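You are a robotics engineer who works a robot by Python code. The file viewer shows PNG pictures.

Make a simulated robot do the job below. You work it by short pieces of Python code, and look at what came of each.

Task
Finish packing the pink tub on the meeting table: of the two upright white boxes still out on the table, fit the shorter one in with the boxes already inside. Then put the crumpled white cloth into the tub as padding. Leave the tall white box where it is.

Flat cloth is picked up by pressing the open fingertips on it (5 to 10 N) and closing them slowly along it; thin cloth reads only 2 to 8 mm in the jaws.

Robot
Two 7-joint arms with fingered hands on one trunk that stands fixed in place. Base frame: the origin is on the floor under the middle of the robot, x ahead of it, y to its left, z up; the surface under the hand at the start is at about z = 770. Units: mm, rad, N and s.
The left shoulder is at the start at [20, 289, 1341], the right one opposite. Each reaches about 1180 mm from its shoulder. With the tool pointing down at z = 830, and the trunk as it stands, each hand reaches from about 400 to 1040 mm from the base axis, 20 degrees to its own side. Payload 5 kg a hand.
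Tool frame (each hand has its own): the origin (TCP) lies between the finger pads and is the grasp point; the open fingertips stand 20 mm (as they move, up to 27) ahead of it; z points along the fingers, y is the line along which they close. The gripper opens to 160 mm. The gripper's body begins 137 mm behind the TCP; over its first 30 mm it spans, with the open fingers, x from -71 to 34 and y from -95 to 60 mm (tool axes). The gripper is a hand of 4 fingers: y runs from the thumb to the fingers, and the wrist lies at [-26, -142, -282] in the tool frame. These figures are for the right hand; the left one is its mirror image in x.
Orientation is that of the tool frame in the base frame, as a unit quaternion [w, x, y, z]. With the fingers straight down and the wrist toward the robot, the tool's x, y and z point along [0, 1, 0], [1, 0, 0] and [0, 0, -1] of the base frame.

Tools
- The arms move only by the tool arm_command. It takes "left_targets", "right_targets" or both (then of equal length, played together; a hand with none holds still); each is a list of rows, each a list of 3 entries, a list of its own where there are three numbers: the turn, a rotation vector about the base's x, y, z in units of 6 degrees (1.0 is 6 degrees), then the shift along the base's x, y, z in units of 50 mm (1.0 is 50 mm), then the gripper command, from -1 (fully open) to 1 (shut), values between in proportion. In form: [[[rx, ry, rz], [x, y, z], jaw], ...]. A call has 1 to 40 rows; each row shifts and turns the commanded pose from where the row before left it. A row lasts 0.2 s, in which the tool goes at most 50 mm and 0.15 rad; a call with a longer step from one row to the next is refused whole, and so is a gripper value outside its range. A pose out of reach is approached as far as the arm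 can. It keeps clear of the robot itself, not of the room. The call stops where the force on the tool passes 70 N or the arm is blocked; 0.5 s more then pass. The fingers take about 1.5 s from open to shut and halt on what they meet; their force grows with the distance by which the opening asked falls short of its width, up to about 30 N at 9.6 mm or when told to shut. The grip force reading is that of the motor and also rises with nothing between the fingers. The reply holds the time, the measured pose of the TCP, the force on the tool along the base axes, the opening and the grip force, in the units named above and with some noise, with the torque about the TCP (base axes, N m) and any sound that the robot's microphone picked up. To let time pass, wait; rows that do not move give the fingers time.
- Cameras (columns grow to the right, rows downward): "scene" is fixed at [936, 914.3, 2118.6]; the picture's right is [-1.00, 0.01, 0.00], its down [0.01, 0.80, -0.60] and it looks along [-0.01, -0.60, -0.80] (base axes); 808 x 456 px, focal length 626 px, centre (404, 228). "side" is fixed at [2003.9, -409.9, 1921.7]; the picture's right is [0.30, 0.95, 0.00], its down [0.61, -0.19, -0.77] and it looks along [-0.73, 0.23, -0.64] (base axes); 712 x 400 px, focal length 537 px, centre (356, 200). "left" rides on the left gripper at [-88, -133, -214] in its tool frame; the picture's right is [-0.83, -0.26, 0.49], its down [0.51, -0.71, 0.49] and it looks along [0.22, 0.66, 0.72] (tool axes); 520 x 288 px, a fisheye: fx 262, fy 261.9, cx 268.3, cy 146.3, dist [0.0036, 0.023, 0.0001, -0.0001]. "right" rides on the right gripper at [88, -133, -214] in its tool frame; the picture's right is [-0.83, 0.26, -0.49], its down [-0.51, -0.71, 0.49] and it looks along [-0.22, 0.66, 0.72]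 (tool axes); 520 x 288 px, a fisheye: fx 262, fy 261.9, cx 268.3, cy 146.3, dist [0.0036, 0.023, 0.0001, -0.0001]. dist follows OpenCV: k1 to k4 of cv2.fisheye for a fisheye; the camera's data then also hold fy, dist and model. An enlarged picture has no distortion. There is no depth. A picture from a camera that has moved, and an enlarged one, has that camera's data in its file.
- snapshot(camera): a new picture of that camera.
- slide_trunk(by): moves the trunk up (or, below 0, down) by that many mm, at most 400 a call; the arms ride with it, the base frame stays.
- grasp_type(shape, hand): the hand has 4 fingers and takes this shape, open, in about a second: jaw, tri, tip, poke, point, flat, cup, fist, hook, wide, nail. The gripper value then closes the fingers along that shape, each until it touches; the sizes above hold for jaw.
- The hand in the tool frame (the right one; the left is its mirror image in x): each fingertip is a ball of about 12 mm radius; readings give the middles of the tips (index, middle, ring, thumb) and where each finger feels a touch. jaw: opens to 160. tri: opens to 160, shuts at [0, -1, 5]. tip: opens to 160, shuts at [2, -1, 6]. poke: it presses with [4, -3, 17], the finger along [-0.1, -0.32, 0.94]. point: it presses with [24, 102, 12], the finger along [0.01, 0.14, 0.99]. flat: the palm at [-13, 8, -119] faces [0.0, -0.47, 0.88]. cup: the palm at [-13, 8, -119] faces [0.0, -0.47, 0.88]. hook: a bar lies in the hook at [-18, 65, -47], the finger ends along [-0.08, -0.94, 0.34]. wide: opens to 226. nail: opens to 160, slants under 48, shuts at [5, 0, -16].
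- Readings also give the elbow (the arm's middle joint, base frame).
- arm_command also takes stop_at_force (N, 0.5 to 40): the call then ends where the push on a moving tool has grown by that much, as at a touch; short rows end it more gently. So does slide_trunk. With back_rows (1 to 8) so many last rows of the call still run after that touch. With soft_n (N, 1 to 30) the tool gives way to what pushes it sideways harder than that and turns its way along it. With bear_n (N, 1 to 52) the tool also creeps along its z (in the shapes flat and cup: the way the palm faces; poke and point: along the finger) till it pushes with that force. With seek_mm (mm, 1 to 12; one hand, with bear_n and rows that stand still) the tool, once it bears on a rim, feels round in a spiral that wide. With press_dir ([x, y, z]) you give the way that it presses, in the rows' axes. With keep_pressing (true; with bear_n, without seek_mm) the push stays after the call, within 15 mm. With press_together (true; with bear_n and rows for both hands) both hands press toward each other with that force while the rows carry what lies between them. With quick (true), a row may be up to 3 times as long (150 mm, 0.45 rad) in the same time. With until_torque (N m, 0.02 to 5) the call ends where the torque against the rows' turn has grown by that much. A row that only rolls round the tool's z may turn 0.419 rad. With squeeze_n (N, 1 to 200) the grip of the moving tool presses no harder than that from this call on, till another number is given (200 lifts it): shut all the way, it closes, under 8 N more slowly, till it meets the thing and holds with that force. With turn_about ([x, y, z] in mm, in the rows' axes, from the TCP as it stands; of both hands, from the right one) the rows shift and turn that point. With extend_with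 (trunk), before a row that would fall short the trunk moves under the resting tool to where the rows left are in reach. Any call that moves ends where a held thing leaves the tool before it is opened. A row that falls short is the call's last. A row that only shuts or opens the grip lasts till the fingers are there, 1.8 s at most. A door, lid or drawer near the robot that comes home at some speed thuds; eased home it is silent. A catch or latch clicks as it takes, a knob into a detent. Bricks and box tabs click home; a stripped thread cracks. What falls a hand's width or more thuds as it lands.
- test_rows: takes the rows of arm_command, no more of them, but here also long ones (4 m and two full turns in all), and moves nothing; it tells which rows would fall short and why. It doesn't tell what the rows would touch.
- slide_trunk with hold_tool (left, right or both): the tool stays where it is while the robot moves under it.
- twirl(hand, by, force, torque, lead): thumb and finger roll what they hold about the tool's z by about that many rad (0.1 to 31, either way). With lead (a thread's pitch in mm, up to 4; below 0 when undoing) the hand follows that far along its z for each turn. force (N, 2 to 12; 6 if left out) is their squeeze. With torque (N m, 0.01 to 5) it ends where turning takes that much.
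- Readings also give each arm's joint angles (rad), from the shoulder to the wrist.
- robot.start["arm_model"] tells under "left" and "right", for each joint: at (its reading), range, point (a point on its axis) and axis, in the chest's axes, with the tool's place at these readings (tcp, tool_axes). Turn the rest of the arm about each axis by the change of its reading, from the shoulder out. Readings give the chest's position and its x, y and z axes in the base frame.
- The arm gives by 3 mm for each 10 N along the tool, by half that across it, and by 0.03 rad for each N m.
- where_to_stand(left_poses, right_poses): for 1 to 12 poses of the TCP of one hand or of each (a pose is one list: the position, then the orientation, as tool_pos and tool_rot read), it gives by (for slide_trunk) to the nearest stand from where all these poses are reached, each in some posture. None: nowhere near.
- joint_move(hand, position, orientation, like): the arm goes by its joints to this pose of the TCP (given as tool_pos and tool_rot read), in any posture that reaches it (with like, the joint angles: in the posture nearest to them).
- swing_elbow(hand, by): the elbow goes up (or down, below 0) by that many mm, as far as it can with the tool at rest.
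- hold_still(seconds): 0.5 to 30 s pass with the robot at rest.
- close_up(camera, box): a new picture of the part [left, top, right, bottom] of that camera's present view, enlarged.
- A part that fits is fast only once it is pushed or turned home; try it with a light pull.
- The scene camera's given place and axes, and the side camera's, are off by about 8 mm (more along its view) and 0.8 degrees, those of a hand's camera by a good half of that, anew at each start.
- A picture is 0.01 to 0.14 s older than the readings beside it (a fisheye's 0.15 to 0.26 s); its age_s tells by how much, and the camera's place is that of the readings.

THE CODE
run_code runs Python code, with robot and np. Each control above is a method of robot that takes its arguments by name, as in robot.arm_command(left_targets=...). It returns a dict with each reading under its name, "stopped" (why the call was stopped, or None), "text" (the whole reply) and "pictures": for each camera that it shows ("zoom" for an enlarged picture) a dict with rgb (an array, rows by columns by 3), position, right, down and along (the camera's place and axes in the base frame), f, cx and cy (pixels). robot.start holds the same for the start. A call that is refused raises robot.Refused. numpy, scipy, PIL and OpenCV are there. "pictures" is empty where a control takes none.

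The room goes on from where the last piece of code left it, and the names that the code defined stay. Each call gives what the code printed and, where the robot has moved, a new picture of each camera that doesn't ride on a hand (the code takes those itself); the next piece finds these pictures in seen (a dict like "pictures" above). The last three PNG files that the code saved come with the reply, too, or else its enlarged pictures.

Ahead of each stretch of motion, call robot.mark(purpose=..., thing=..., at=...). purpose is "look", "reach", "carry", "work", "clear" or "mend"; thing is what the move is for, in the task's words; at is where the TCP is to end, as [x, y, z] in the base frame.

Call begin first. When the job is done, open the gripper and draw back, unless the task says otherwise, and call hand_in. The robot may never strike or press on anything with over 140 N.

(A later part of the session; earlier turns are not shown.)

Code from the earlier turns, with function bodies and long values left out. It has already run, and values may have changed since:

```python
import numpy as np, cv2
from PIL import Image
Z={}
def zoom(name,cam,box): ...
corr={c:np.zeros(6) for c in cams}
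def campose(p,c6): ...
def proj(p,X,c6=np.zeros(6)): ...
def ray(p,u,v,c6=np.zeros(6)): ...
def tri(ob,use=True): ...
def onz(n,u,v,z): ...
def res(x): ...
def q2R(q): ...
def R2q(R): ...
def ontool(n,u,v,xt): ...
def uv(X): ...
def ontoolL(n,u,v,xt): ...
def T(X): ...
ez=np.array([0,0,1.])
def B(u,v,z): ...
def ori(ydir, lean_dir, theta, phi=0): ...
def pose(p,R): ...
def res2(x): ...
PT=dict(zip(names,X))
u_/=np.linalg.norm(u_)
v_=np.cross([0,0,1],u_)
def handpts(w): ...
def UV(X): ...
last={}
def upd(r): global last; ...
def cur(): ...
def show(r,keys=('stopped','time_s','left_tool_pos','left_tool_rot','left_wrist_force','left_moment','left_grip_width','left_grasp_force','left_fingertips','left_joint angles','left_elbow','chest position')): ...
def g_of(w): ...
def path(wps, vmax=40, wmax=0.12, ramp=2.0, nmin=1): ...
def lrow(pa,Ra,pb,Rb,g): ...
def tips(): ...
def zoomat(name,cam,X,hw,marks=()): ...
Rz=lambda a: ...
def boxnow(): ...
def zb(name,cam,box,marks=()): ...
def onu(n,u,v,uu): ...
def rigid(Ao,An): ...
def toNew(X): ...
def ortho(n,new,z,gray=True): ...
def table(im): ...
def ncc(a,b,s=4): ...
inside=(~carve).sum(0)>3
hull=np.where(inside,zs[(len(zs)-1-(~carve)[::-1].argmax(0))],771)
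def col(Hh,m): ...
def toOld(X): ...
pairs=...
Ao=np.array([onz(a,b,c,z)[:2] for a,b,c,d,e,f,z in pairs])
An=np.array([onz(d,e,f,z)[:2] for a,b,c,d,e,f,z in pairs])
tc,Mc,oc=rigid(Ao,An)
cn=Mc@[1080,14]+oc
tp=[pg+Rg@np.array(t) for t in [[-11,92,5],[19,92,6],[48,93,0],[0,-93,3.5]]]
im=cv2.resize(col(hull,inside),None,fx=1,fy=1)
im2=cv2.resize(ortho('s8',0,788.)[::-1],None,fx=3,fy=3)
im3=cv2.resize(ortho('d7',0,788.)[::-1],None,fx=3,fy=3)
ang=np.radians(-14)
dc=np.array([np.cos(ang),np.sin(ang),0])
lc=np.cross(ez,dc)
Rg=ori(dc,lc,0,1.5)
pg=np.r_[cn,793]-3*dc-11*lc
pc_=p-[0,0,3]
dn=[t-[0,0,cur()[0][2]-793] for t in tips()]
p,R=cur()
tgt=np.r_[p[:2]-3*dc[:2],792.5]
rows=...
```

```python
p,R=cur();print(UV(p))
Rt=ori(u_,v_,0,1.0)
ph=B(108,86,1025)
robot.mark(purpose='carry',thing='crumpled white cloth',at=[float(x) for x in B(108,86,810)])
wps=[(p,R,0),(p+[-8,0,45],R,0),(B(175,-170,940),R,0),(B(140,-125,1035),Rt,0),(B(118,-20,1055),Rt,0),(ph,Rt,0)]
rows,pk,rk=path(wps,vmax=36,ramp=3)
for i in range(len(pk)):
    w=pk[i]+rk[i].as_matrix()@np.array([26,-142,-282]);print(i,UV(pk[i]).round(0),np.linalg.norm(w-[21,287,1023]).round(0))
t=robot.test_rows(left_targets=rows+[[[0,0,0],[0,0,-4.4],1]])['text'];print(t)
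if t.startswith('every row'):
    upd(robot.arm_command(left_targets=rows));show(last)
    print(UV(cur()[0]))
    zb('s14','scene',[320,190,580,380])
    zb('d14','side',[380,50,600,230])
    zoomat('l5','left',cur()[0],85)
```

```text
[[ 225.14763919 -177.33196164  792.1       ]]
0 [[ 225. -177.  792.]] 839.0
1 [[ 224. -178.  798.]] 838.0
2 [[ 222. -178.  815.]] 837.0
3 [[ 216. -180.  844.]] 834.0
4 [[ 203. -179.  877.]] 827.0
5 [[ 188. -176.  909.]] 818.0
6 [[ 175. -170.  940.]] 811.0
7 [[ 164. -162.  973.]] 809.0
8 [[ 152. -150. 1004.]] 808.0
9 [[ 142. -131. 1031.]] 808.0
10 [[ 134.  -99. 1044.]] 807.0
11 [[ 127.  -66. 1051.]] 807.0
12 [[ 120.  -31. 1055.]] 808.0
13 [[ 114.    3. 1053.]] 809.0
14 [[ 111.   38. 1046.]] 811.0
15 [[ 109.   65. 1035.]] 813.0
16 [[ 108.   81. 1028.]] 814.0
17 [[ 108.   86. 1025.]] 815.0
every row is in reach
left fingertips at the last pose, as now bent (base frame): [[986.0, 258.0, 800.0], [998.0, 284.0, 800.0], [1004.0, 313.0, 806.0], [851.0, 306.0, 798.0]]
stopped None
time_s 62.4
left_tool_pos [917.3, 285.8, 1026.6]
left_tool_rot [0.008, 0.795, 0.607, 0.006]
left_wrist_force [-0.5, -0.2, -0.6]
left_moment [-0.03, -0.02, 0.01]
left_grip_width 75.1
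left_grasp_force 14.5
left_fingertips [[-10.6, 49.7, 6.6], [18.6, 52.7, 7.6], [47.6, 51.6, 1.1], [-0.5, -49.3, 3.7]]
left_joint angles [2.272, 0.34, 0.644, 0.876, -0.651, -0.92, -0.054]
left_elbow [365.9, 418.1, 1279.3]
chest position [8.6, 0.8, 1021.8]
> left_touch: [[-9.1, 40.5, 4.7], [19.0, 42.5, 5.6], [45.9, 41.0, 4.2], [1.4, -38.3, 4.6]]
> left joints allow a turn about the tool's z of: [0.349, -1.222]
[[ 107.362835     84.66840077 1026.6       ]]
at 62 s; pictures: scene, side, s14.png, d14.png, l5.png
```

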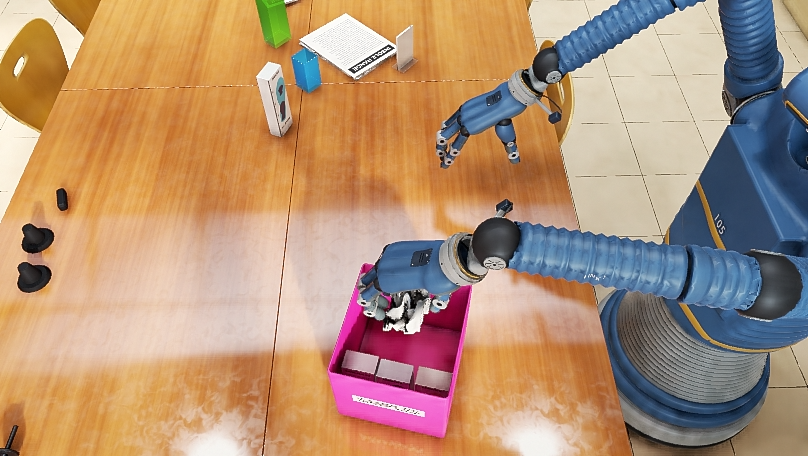

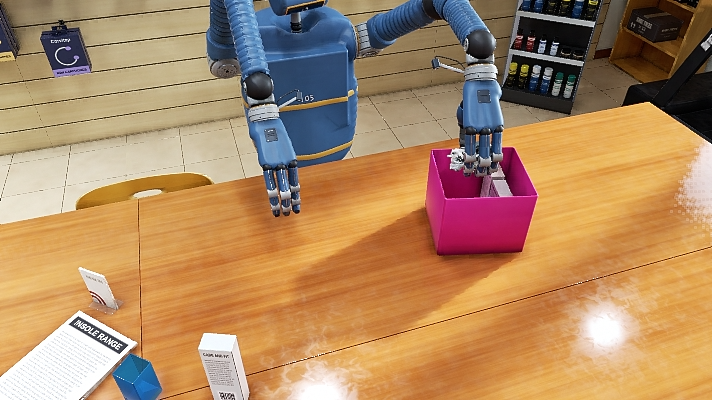

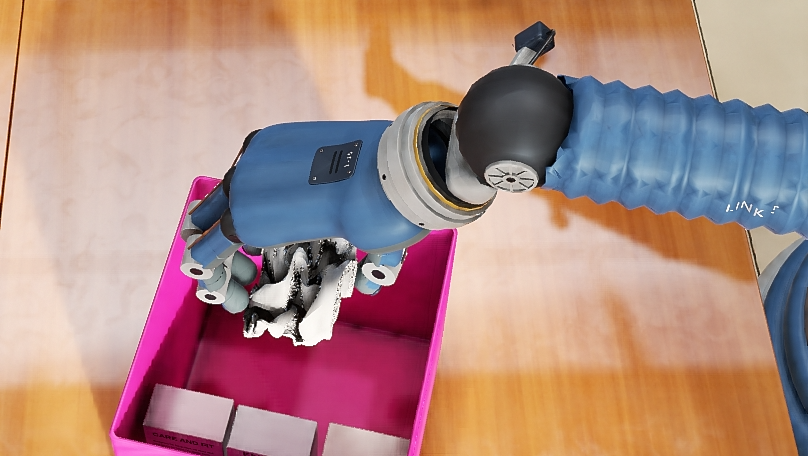

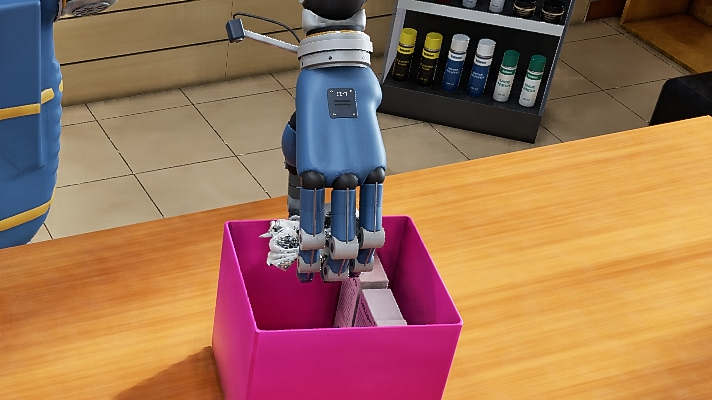

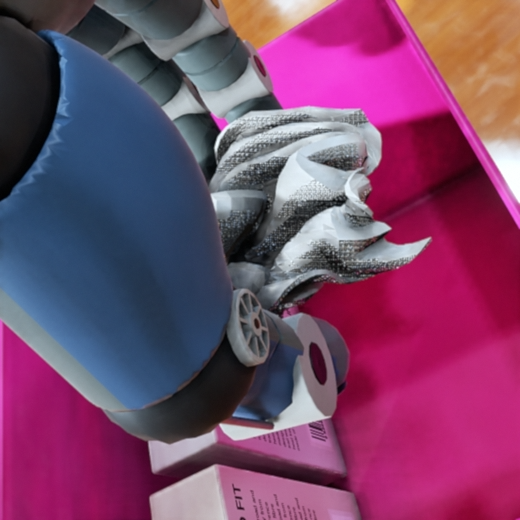

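```python
p,R=cur();Rl,pl=R,p
zb('s15','scene',[420,190,540,300]);zb('d15','side',[425,45,515,100]);zoomat('r6','right',p+R@np.array([0,-110,-170]),75)
print('cam',T(tri([('s14',533,40),('d14',236,31)])))
# mark the line where the near wall's rim would be for a few depths
im=Z['r6']['rgb'].copy()
for zt,colr in [(812,(0,255,0)),(796,(255,0,0))]:
    for vv in np.arange(0,200,4):
        q=proj(Z['r6'],B(0,vv,990+p[2]-zt),corr['right']);cv2.circle(im,(int(q[0]),int(q[1])),1,colr,-1)
    for uu in np.arange(0,200,4):
        q=proj(Z['r6'],B(uu,0,990+p[2]-zt),corr['right']);cv2.circle(im,(int(q[0]),int(q[1])),1,colr,-1)
Image.fromarray(im).save('r6.png')
print({k:v for k,v in Z['r6'].items() if k!='rgb'})
```

```text
Traceback (most recent call last):
  File "code38", line 3, in <module>
    zb('s15','scene',[420,190,540,300]);zb('d15','side',[425,45,515,100]);zoomat('r6','right',p+R@np.array([0,-110,-170]),75)
                                                                          ~~~~~~^^^^^^^^^^^^^^^^^^^^^^^^^^^^^^^^^^^^^^^^^^^^^
  File "code14", line 11, in zoomat
    p=robot.close_up(camera=cam,box=[int(round(b)) for b in box])['pictures']['zoom'];Z[name]=p
      ~~~~~~~~~~~~~~^^^^^^^^^^^^^^^^^^^^^^^^^^^^^^^^^^^^^^^^^^^^^
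Refused: -191 is not a number from 0 to 288
at 62 s; pictures: s15.png, d15.png
```

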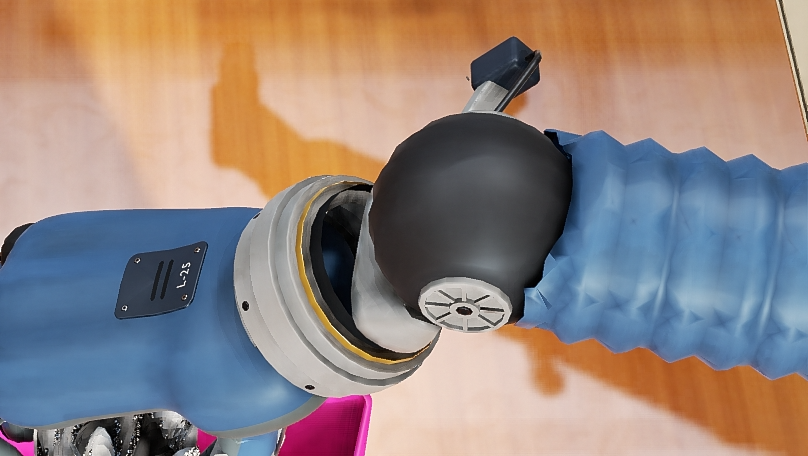

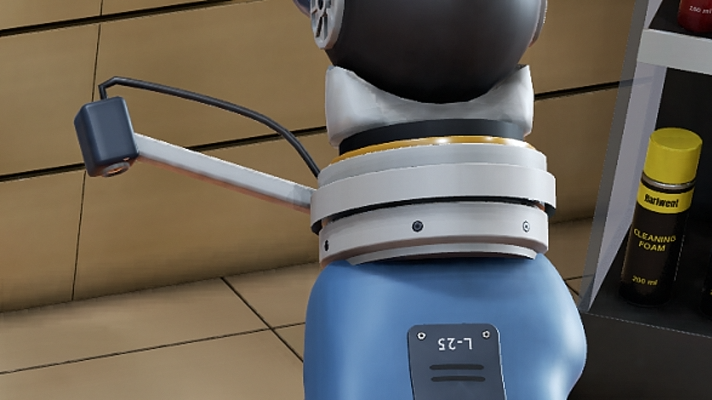

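```python
pl=np.array([1021.4,368.0,921.3]);Rl=q2R([0.209,0.121,0.969,0.051])
for a,b in [(40,115),(62,126),(85,125),(100,142),(120,151),(150,155),(175,157)]:
    print((a,b),ontoolL('d9',a,b,26),ontoolL('d9',a,b,45))
Rl,pl=cur()[1],cur()[0]
print('cam',T(tri([('s15',505,65),('d15',105,137)])))
print('cloth ends',UV(onz('s14',318,345,1050)),UV(onz('s14',250,335,1030)),UV(onz('d14',260,236,1012)))
```

```text
(40, 115) [  26.  -127.5 -185.9] [  45.  -124.2 -181.4]
(62, 126) [  26.  -116.  -177.3] [  45.  -112.5 -172.7]
(85, 125) [  26.  -103.1 -175.4] [  45.   -99.4 -170.8]
(100, 142) [  26.   -95.9 -164.1] [  45.   -92.1 -159.4]
(120, 151) [  26.   -85.3 -156.8] [  45.   -81.4 -152. ]
(150, 155) [  26.   -68.7 -151.3] [  45.   -64.6 -146.4]
(175, 157) [  26.   -54.8 -147.5] [  45.   -50.5 -142.6]
cam [ -92.1 -138.2 -231.8]
cloth ends [[  85.15753468  167.70548914 1050.        ]] [[ 142.65656339  161.55105389 1030.        ]] [[  66.68191807   33.20847849 1012.        ]]
at 62 s; pictures: none, as the robot has not moved
```

```python
p,R=cur()
Rd=ori(u_,v_,0,-3.0)
rows,pk,rk=path([(p,R,0),(B(110.5,84,960),Rd,0),(B(111,84,842),Rd,0)],vmax=22,ramp=2)
print(robot.test_rows(left_targets=rows+[[[0,0,0],[0,0,-0.5],1]])['text'])
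upd(robot.arm_command(left_targets=rows));show(last,('stopped','left_tool_pos','left_wrist_force','left_grip_width'))
p,R=cur();print(UV(p))
if last['stopped'] is None and np.linalg.norm(last['left_wrist_force'])<4:
    d=(B(111,84,818)-p)/5/50
    upd(robot.arm_command(left_targets=[[[0,0,0],[float(x) for x in d],1.0]]*5,stop_at_force=3));show(last);print(UV(cur()[0]))
zb('s14','scene',[310,230,560,400])
zb('d14','side',[400,100,580,230])
zoomat('l5','left',cur()[0],85)
```

```text
every row is in reach
left fingertips at the last pose, as now bent (base frame): [[966.0, 262.0, 806.0], [977.0, 290.0, 806.0], [984.0, 318.0, 812.0], [874.0, 298.0, 815.0]]
stopped None
left_tool_pos [922.0, 283.8, 842.3]
left_wrist_force [0.2, 0.1, -0.2]
left_grip_width 72.6
> left_touch: [[-10.9, 38.9, 5.3], [20.1, 41.2, 5.9], -, [1.3, -36.7, 3.8]]
> left joints allow a turn about the tool's z of: [0.524, -1.396]
[[112.42098002  83.9576484  842.3       ]]
stopped None
time_s 66.5
left_tool_pos [919.5, 284.0, 815.3]
left_tool_rot [-0.021, 0.793, 0.609, -0.017]
left_wrist_force [-0.2, 0.0, -1.2]
left_moment [-0.02, -0.04, 0.01]
left_grip_width 71.1
left_grasp_force 14.3
left_fingertips [[-9.7, 48.0, 7.1], [19.3, 50.9, 7.0], [47.7, 49.9, -0.4], [0.2, -46.5, 4.6]]
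left_joint angles [2.105, 0.353, 0.555, 1.037, -0.689, -0.66, 0.005]
left_elbow [403.8, 427.3, 1213.1]
chest position [8.9, 0.9, 1021.5]
> left_touch: [[-9.5, 38.5, 6.1], [20.2, 40.7, 6.7], [46.4, 38.9, 3.6], [1.4, -35.8, 4.3]]
> left joints allow a turn about the tool's z of: [0.524, -1.396]
[[109.95481993  83.50151856 815.3       ]]
at 67 s; pictures: scene, side, s14.png, d14.png, l5.png
```

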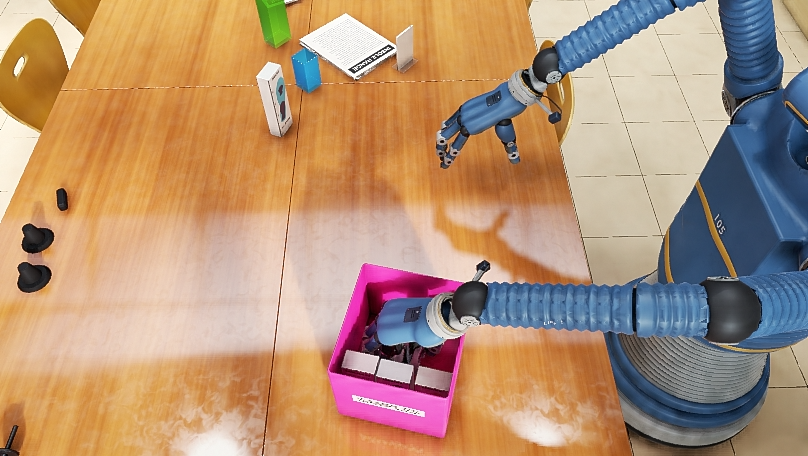

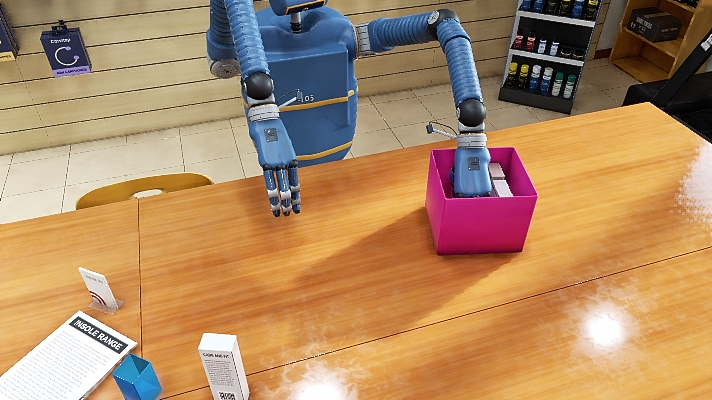

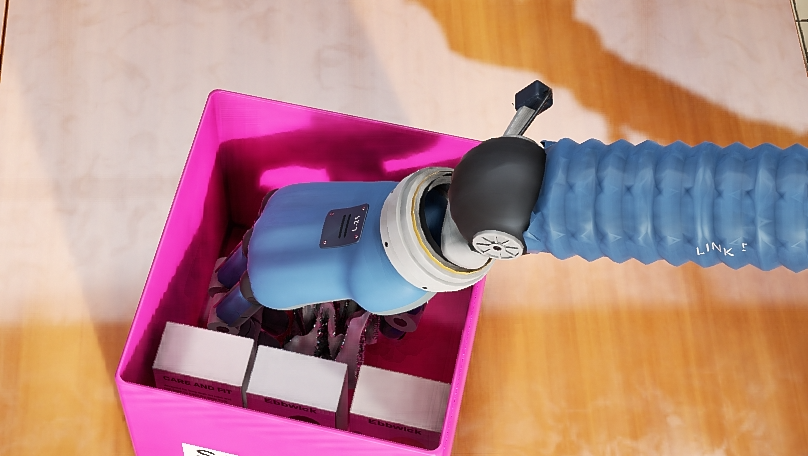

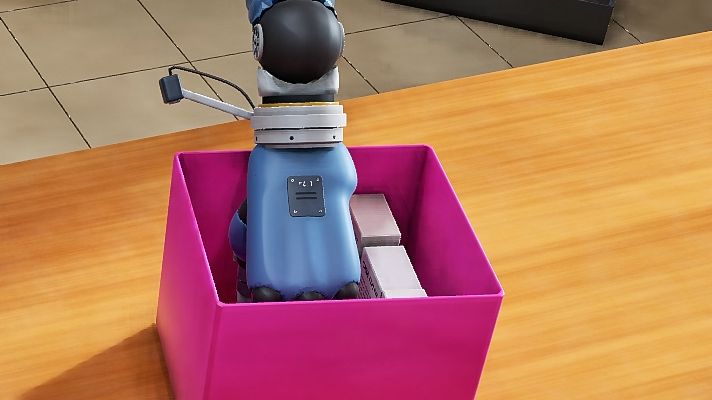

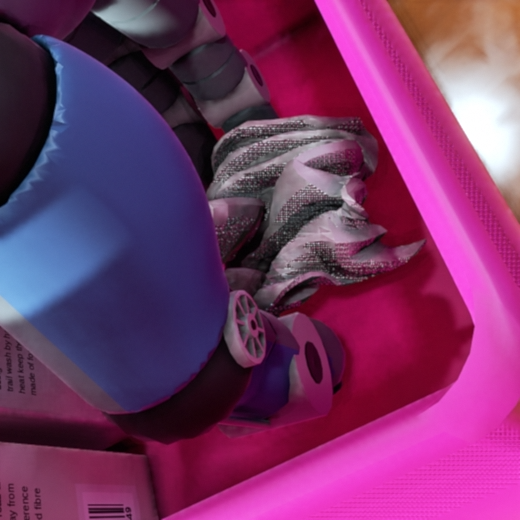

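```python
robot.mark(purpose='clear',thing='crumpled white cloth',at=[860,300,1080])
rows=[[[0,0,0],[0,0,0],g_of(w)] for w in (84,100,116,130,138)]
upd(robot.arm_command(left_targets=rows));show(last)
zb('s14','scene',[310,230,560,400])
zoomat('l5','left',cur()[0],85)
```

```text
stopped None
time_s 69.1
left_tool_pos [920.0, 284.0, 815.3]
left_tool_rot [-0.021, 0.793, 0.609, -0.017]
left_wrist_force [-0.2, -0.8, 0.6]
left_moment [0.0, -0.01, 0.02]
left_grip_width 138.3
left_grasp_force 0.1
left_fingertips [[-11.2, 80.7, 6.6], [20.6, 81.3, 6.1], [49.3, 81.9, 0.7], [-0.4, -83.3, 4.8]]
left_joint angles [2.103, 0.353, 0.555, 1.035, -0.689, -0.66, 0.003]
left_elbow [403.8, 427.3, 1213.1]
chest position [8.8, 0.8, 1021.5]
> left_mean force: [0.13, -0.05, -0.32]
> left joints allow a turn about the tool's z of: [0.524, -1.396]
at 69 s; pictures: scene, side, s14.png, l5.png
```

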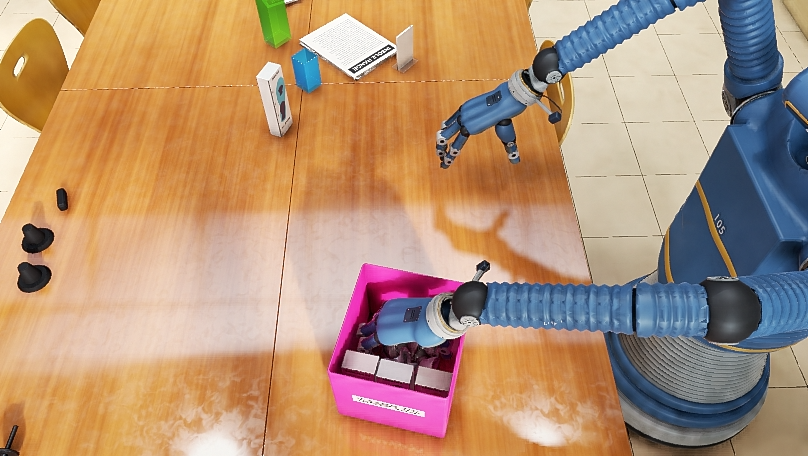

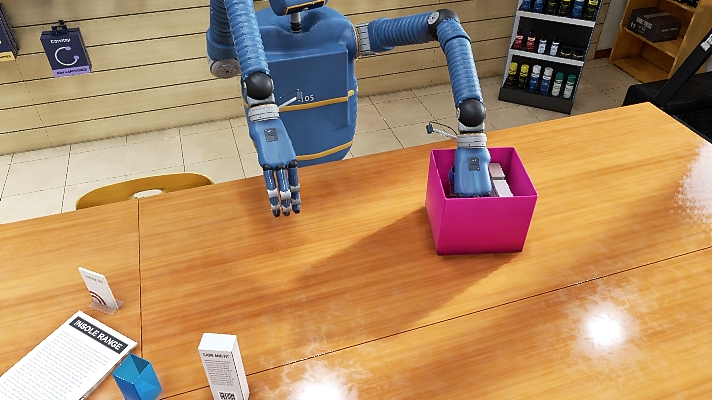

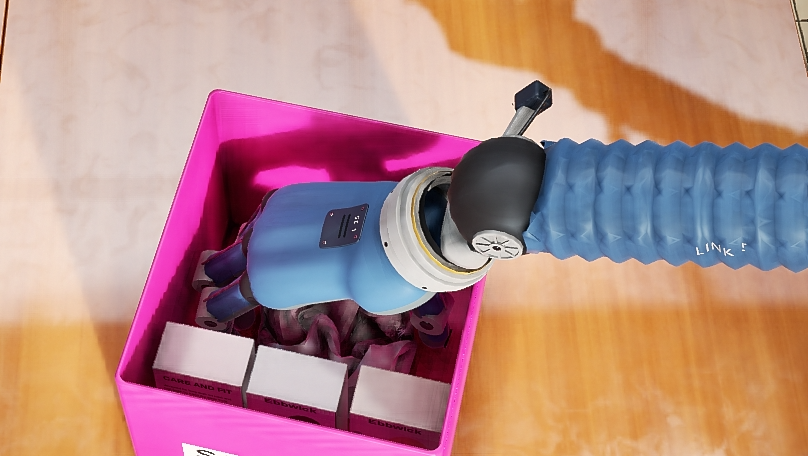

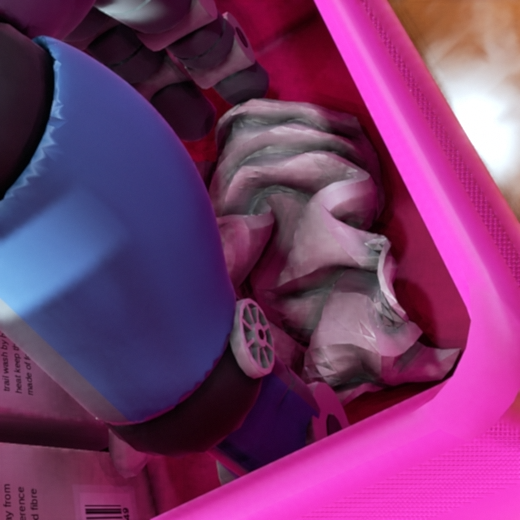

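```python
p,R=cur()
pe=np.array([745,330,1110.])
robot.mark(purpose='clear',thing='crumpled white cloth',at=[float(x) for x in pe])
wps=[(p,R,138),(p+[0,0,110],R,138),(p+[0,0,215],R,138),(p+[-55,14,275],R,160),(pe,R,160)]
rows,pk,rk=path(wps,vmax=34,ramp=3)
for i in range(len(pk)):
    w=pk[i]+rk[i].as_matrix()@np.array([26,-142,-282]);print(i,UV(pk[i]).round(0),np.linalg.norm(w-[21,287,1023]).round(0))
t=robot.test_rows(left_targets=rows)['text'];print(t)
if t.startswith('every row'):
    upd(robot.arm_command(left_targets=rows));show(last)
mk=[PT[k] for k in ['P','Q','R','S','b2pm','b2pp','b2mm','b2mp','b1pm','b1pp']]+[B(156.6,178.2,933.5),B(225.5,178.3,933.5),B(225.5,216.3,933.5),B(156.5,216.2,933.5)]
zb('s16','scene',[290,250,530,450],mk)
zb('d16','side',[400,130,580,265],mk)
zb('s17','scene',[220,0,440,150])
```

```text
0 [[110.  84. 815.]] 790.0
1 [[110.  84. 821.]] 790.0
2 [[110.  84. 837.]] 792.0
3 [[110.  84. 865.]] 796.0
4 [[110.  84. 898.]] 802.0
5 [[110.  84. 930.]] 810.0
6 [[110.  84. 963.]] 818.0
7 [[110.  84. 996.]] 828.0
8 [[ 110.   84. 1029.]] 839.0
9 [[  97.   83. 1059.]] 839.0
10 [[  73.   83. 1080.]] 826.0
11 [[  43.   83. 1094.]] 807.0
12 [[  11.   83. 1102.]] 784.0
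13 [[ -21.   83. 1107.]] 760.0
14 [[ -49.   83. 1109.]] 739.0
15 [[ -65.   83. 1110.]] 727.0
16 [[ -71.   83. 1110.]] 723.0
every row is in reach
left fingertips at the last pose, as now bent (base frame): [[820.0, 300.0, 1101.0], [828.0, 330.0, 1101.0], [837.0, 358.0, 1106.0], [665.0, 353.0, 1111.0]]
stopped None
time_s 72.8
left_tool_pos [743.6, 332.1, 1110.7]
left_tool_rot [-0.02, 0.793, 0.609, -0.015]
left_wrist_force [0.5, -0.3, -0.9]
left_moment [0.01, 0.01, 0.01]
left_grip_width 159.0
left_grasp_force 0.2
left_fingertips [[-11.3, 91.0, 5.0], [19.6, 92.9, 6.2], [48.4, 92.9, 0.5], [-0.5, -93.1, 3.2]]
left_joint angles [2.69, 0.531, 0.539, 1.349, -0.71, -1.002, 0.077]
left_elbow [218.5, 498.5, 1365.2]
chest position [7.6, 0.8, 1020.4]
> left joints allow a turn about the tool's z of: [1.222, -2.094]
at 73 s; pictures: scene, side, s16.png, d16.png, s17.png
```

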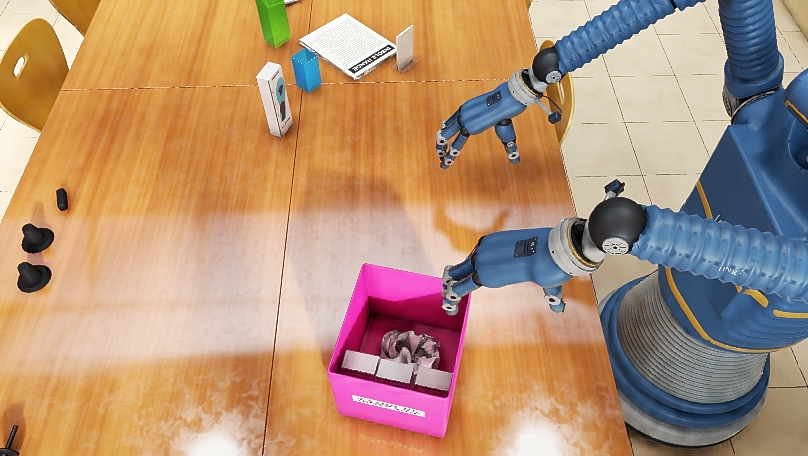

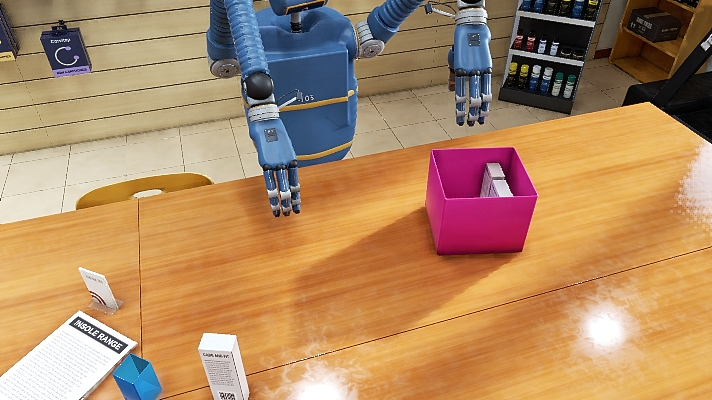

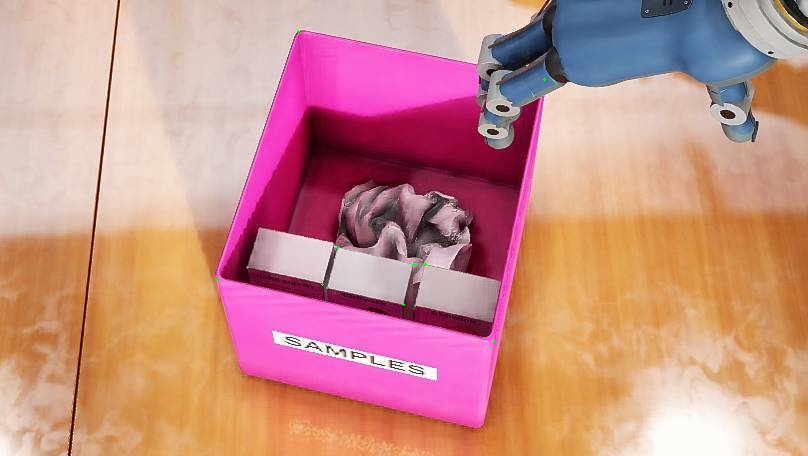

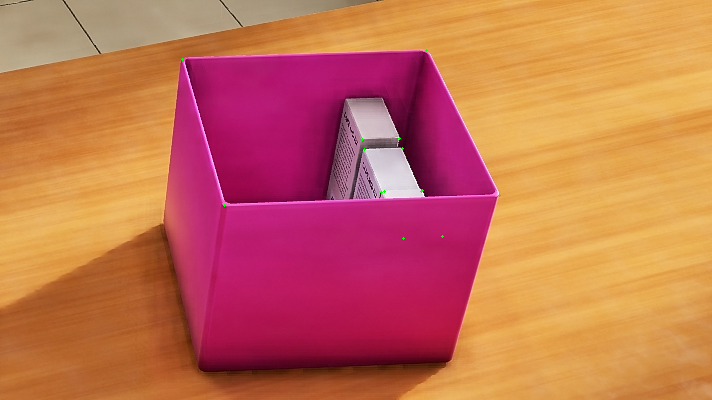

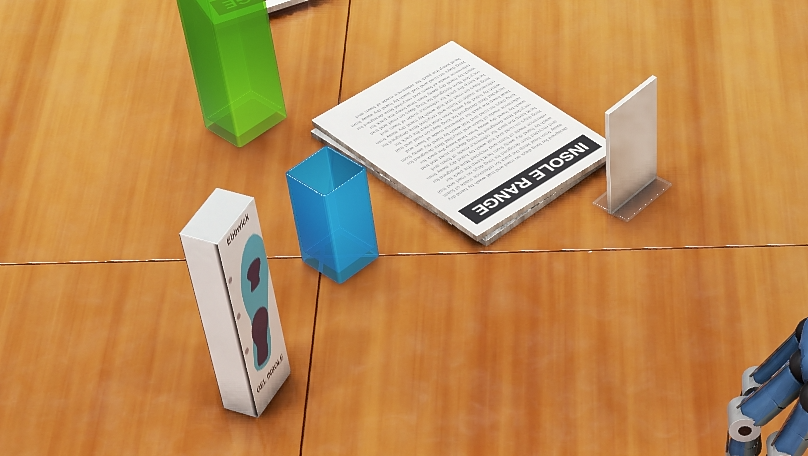

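```python
b=onz('s17',256,418,771);o,d=ray(Z['s17'],217,245,corr['scene'])
t=((b-o)[:2]@d[:2])/(d[:2]@d[:2]);print(b.round(0),'height',((o+d*t)[2]-771).round(0))
```

```text
[1286. -435.  771.] height 218.0
at 73 s; pictures: none, as the robot has not moved
```

Request:
hand_in()

```text
Handed in.
```

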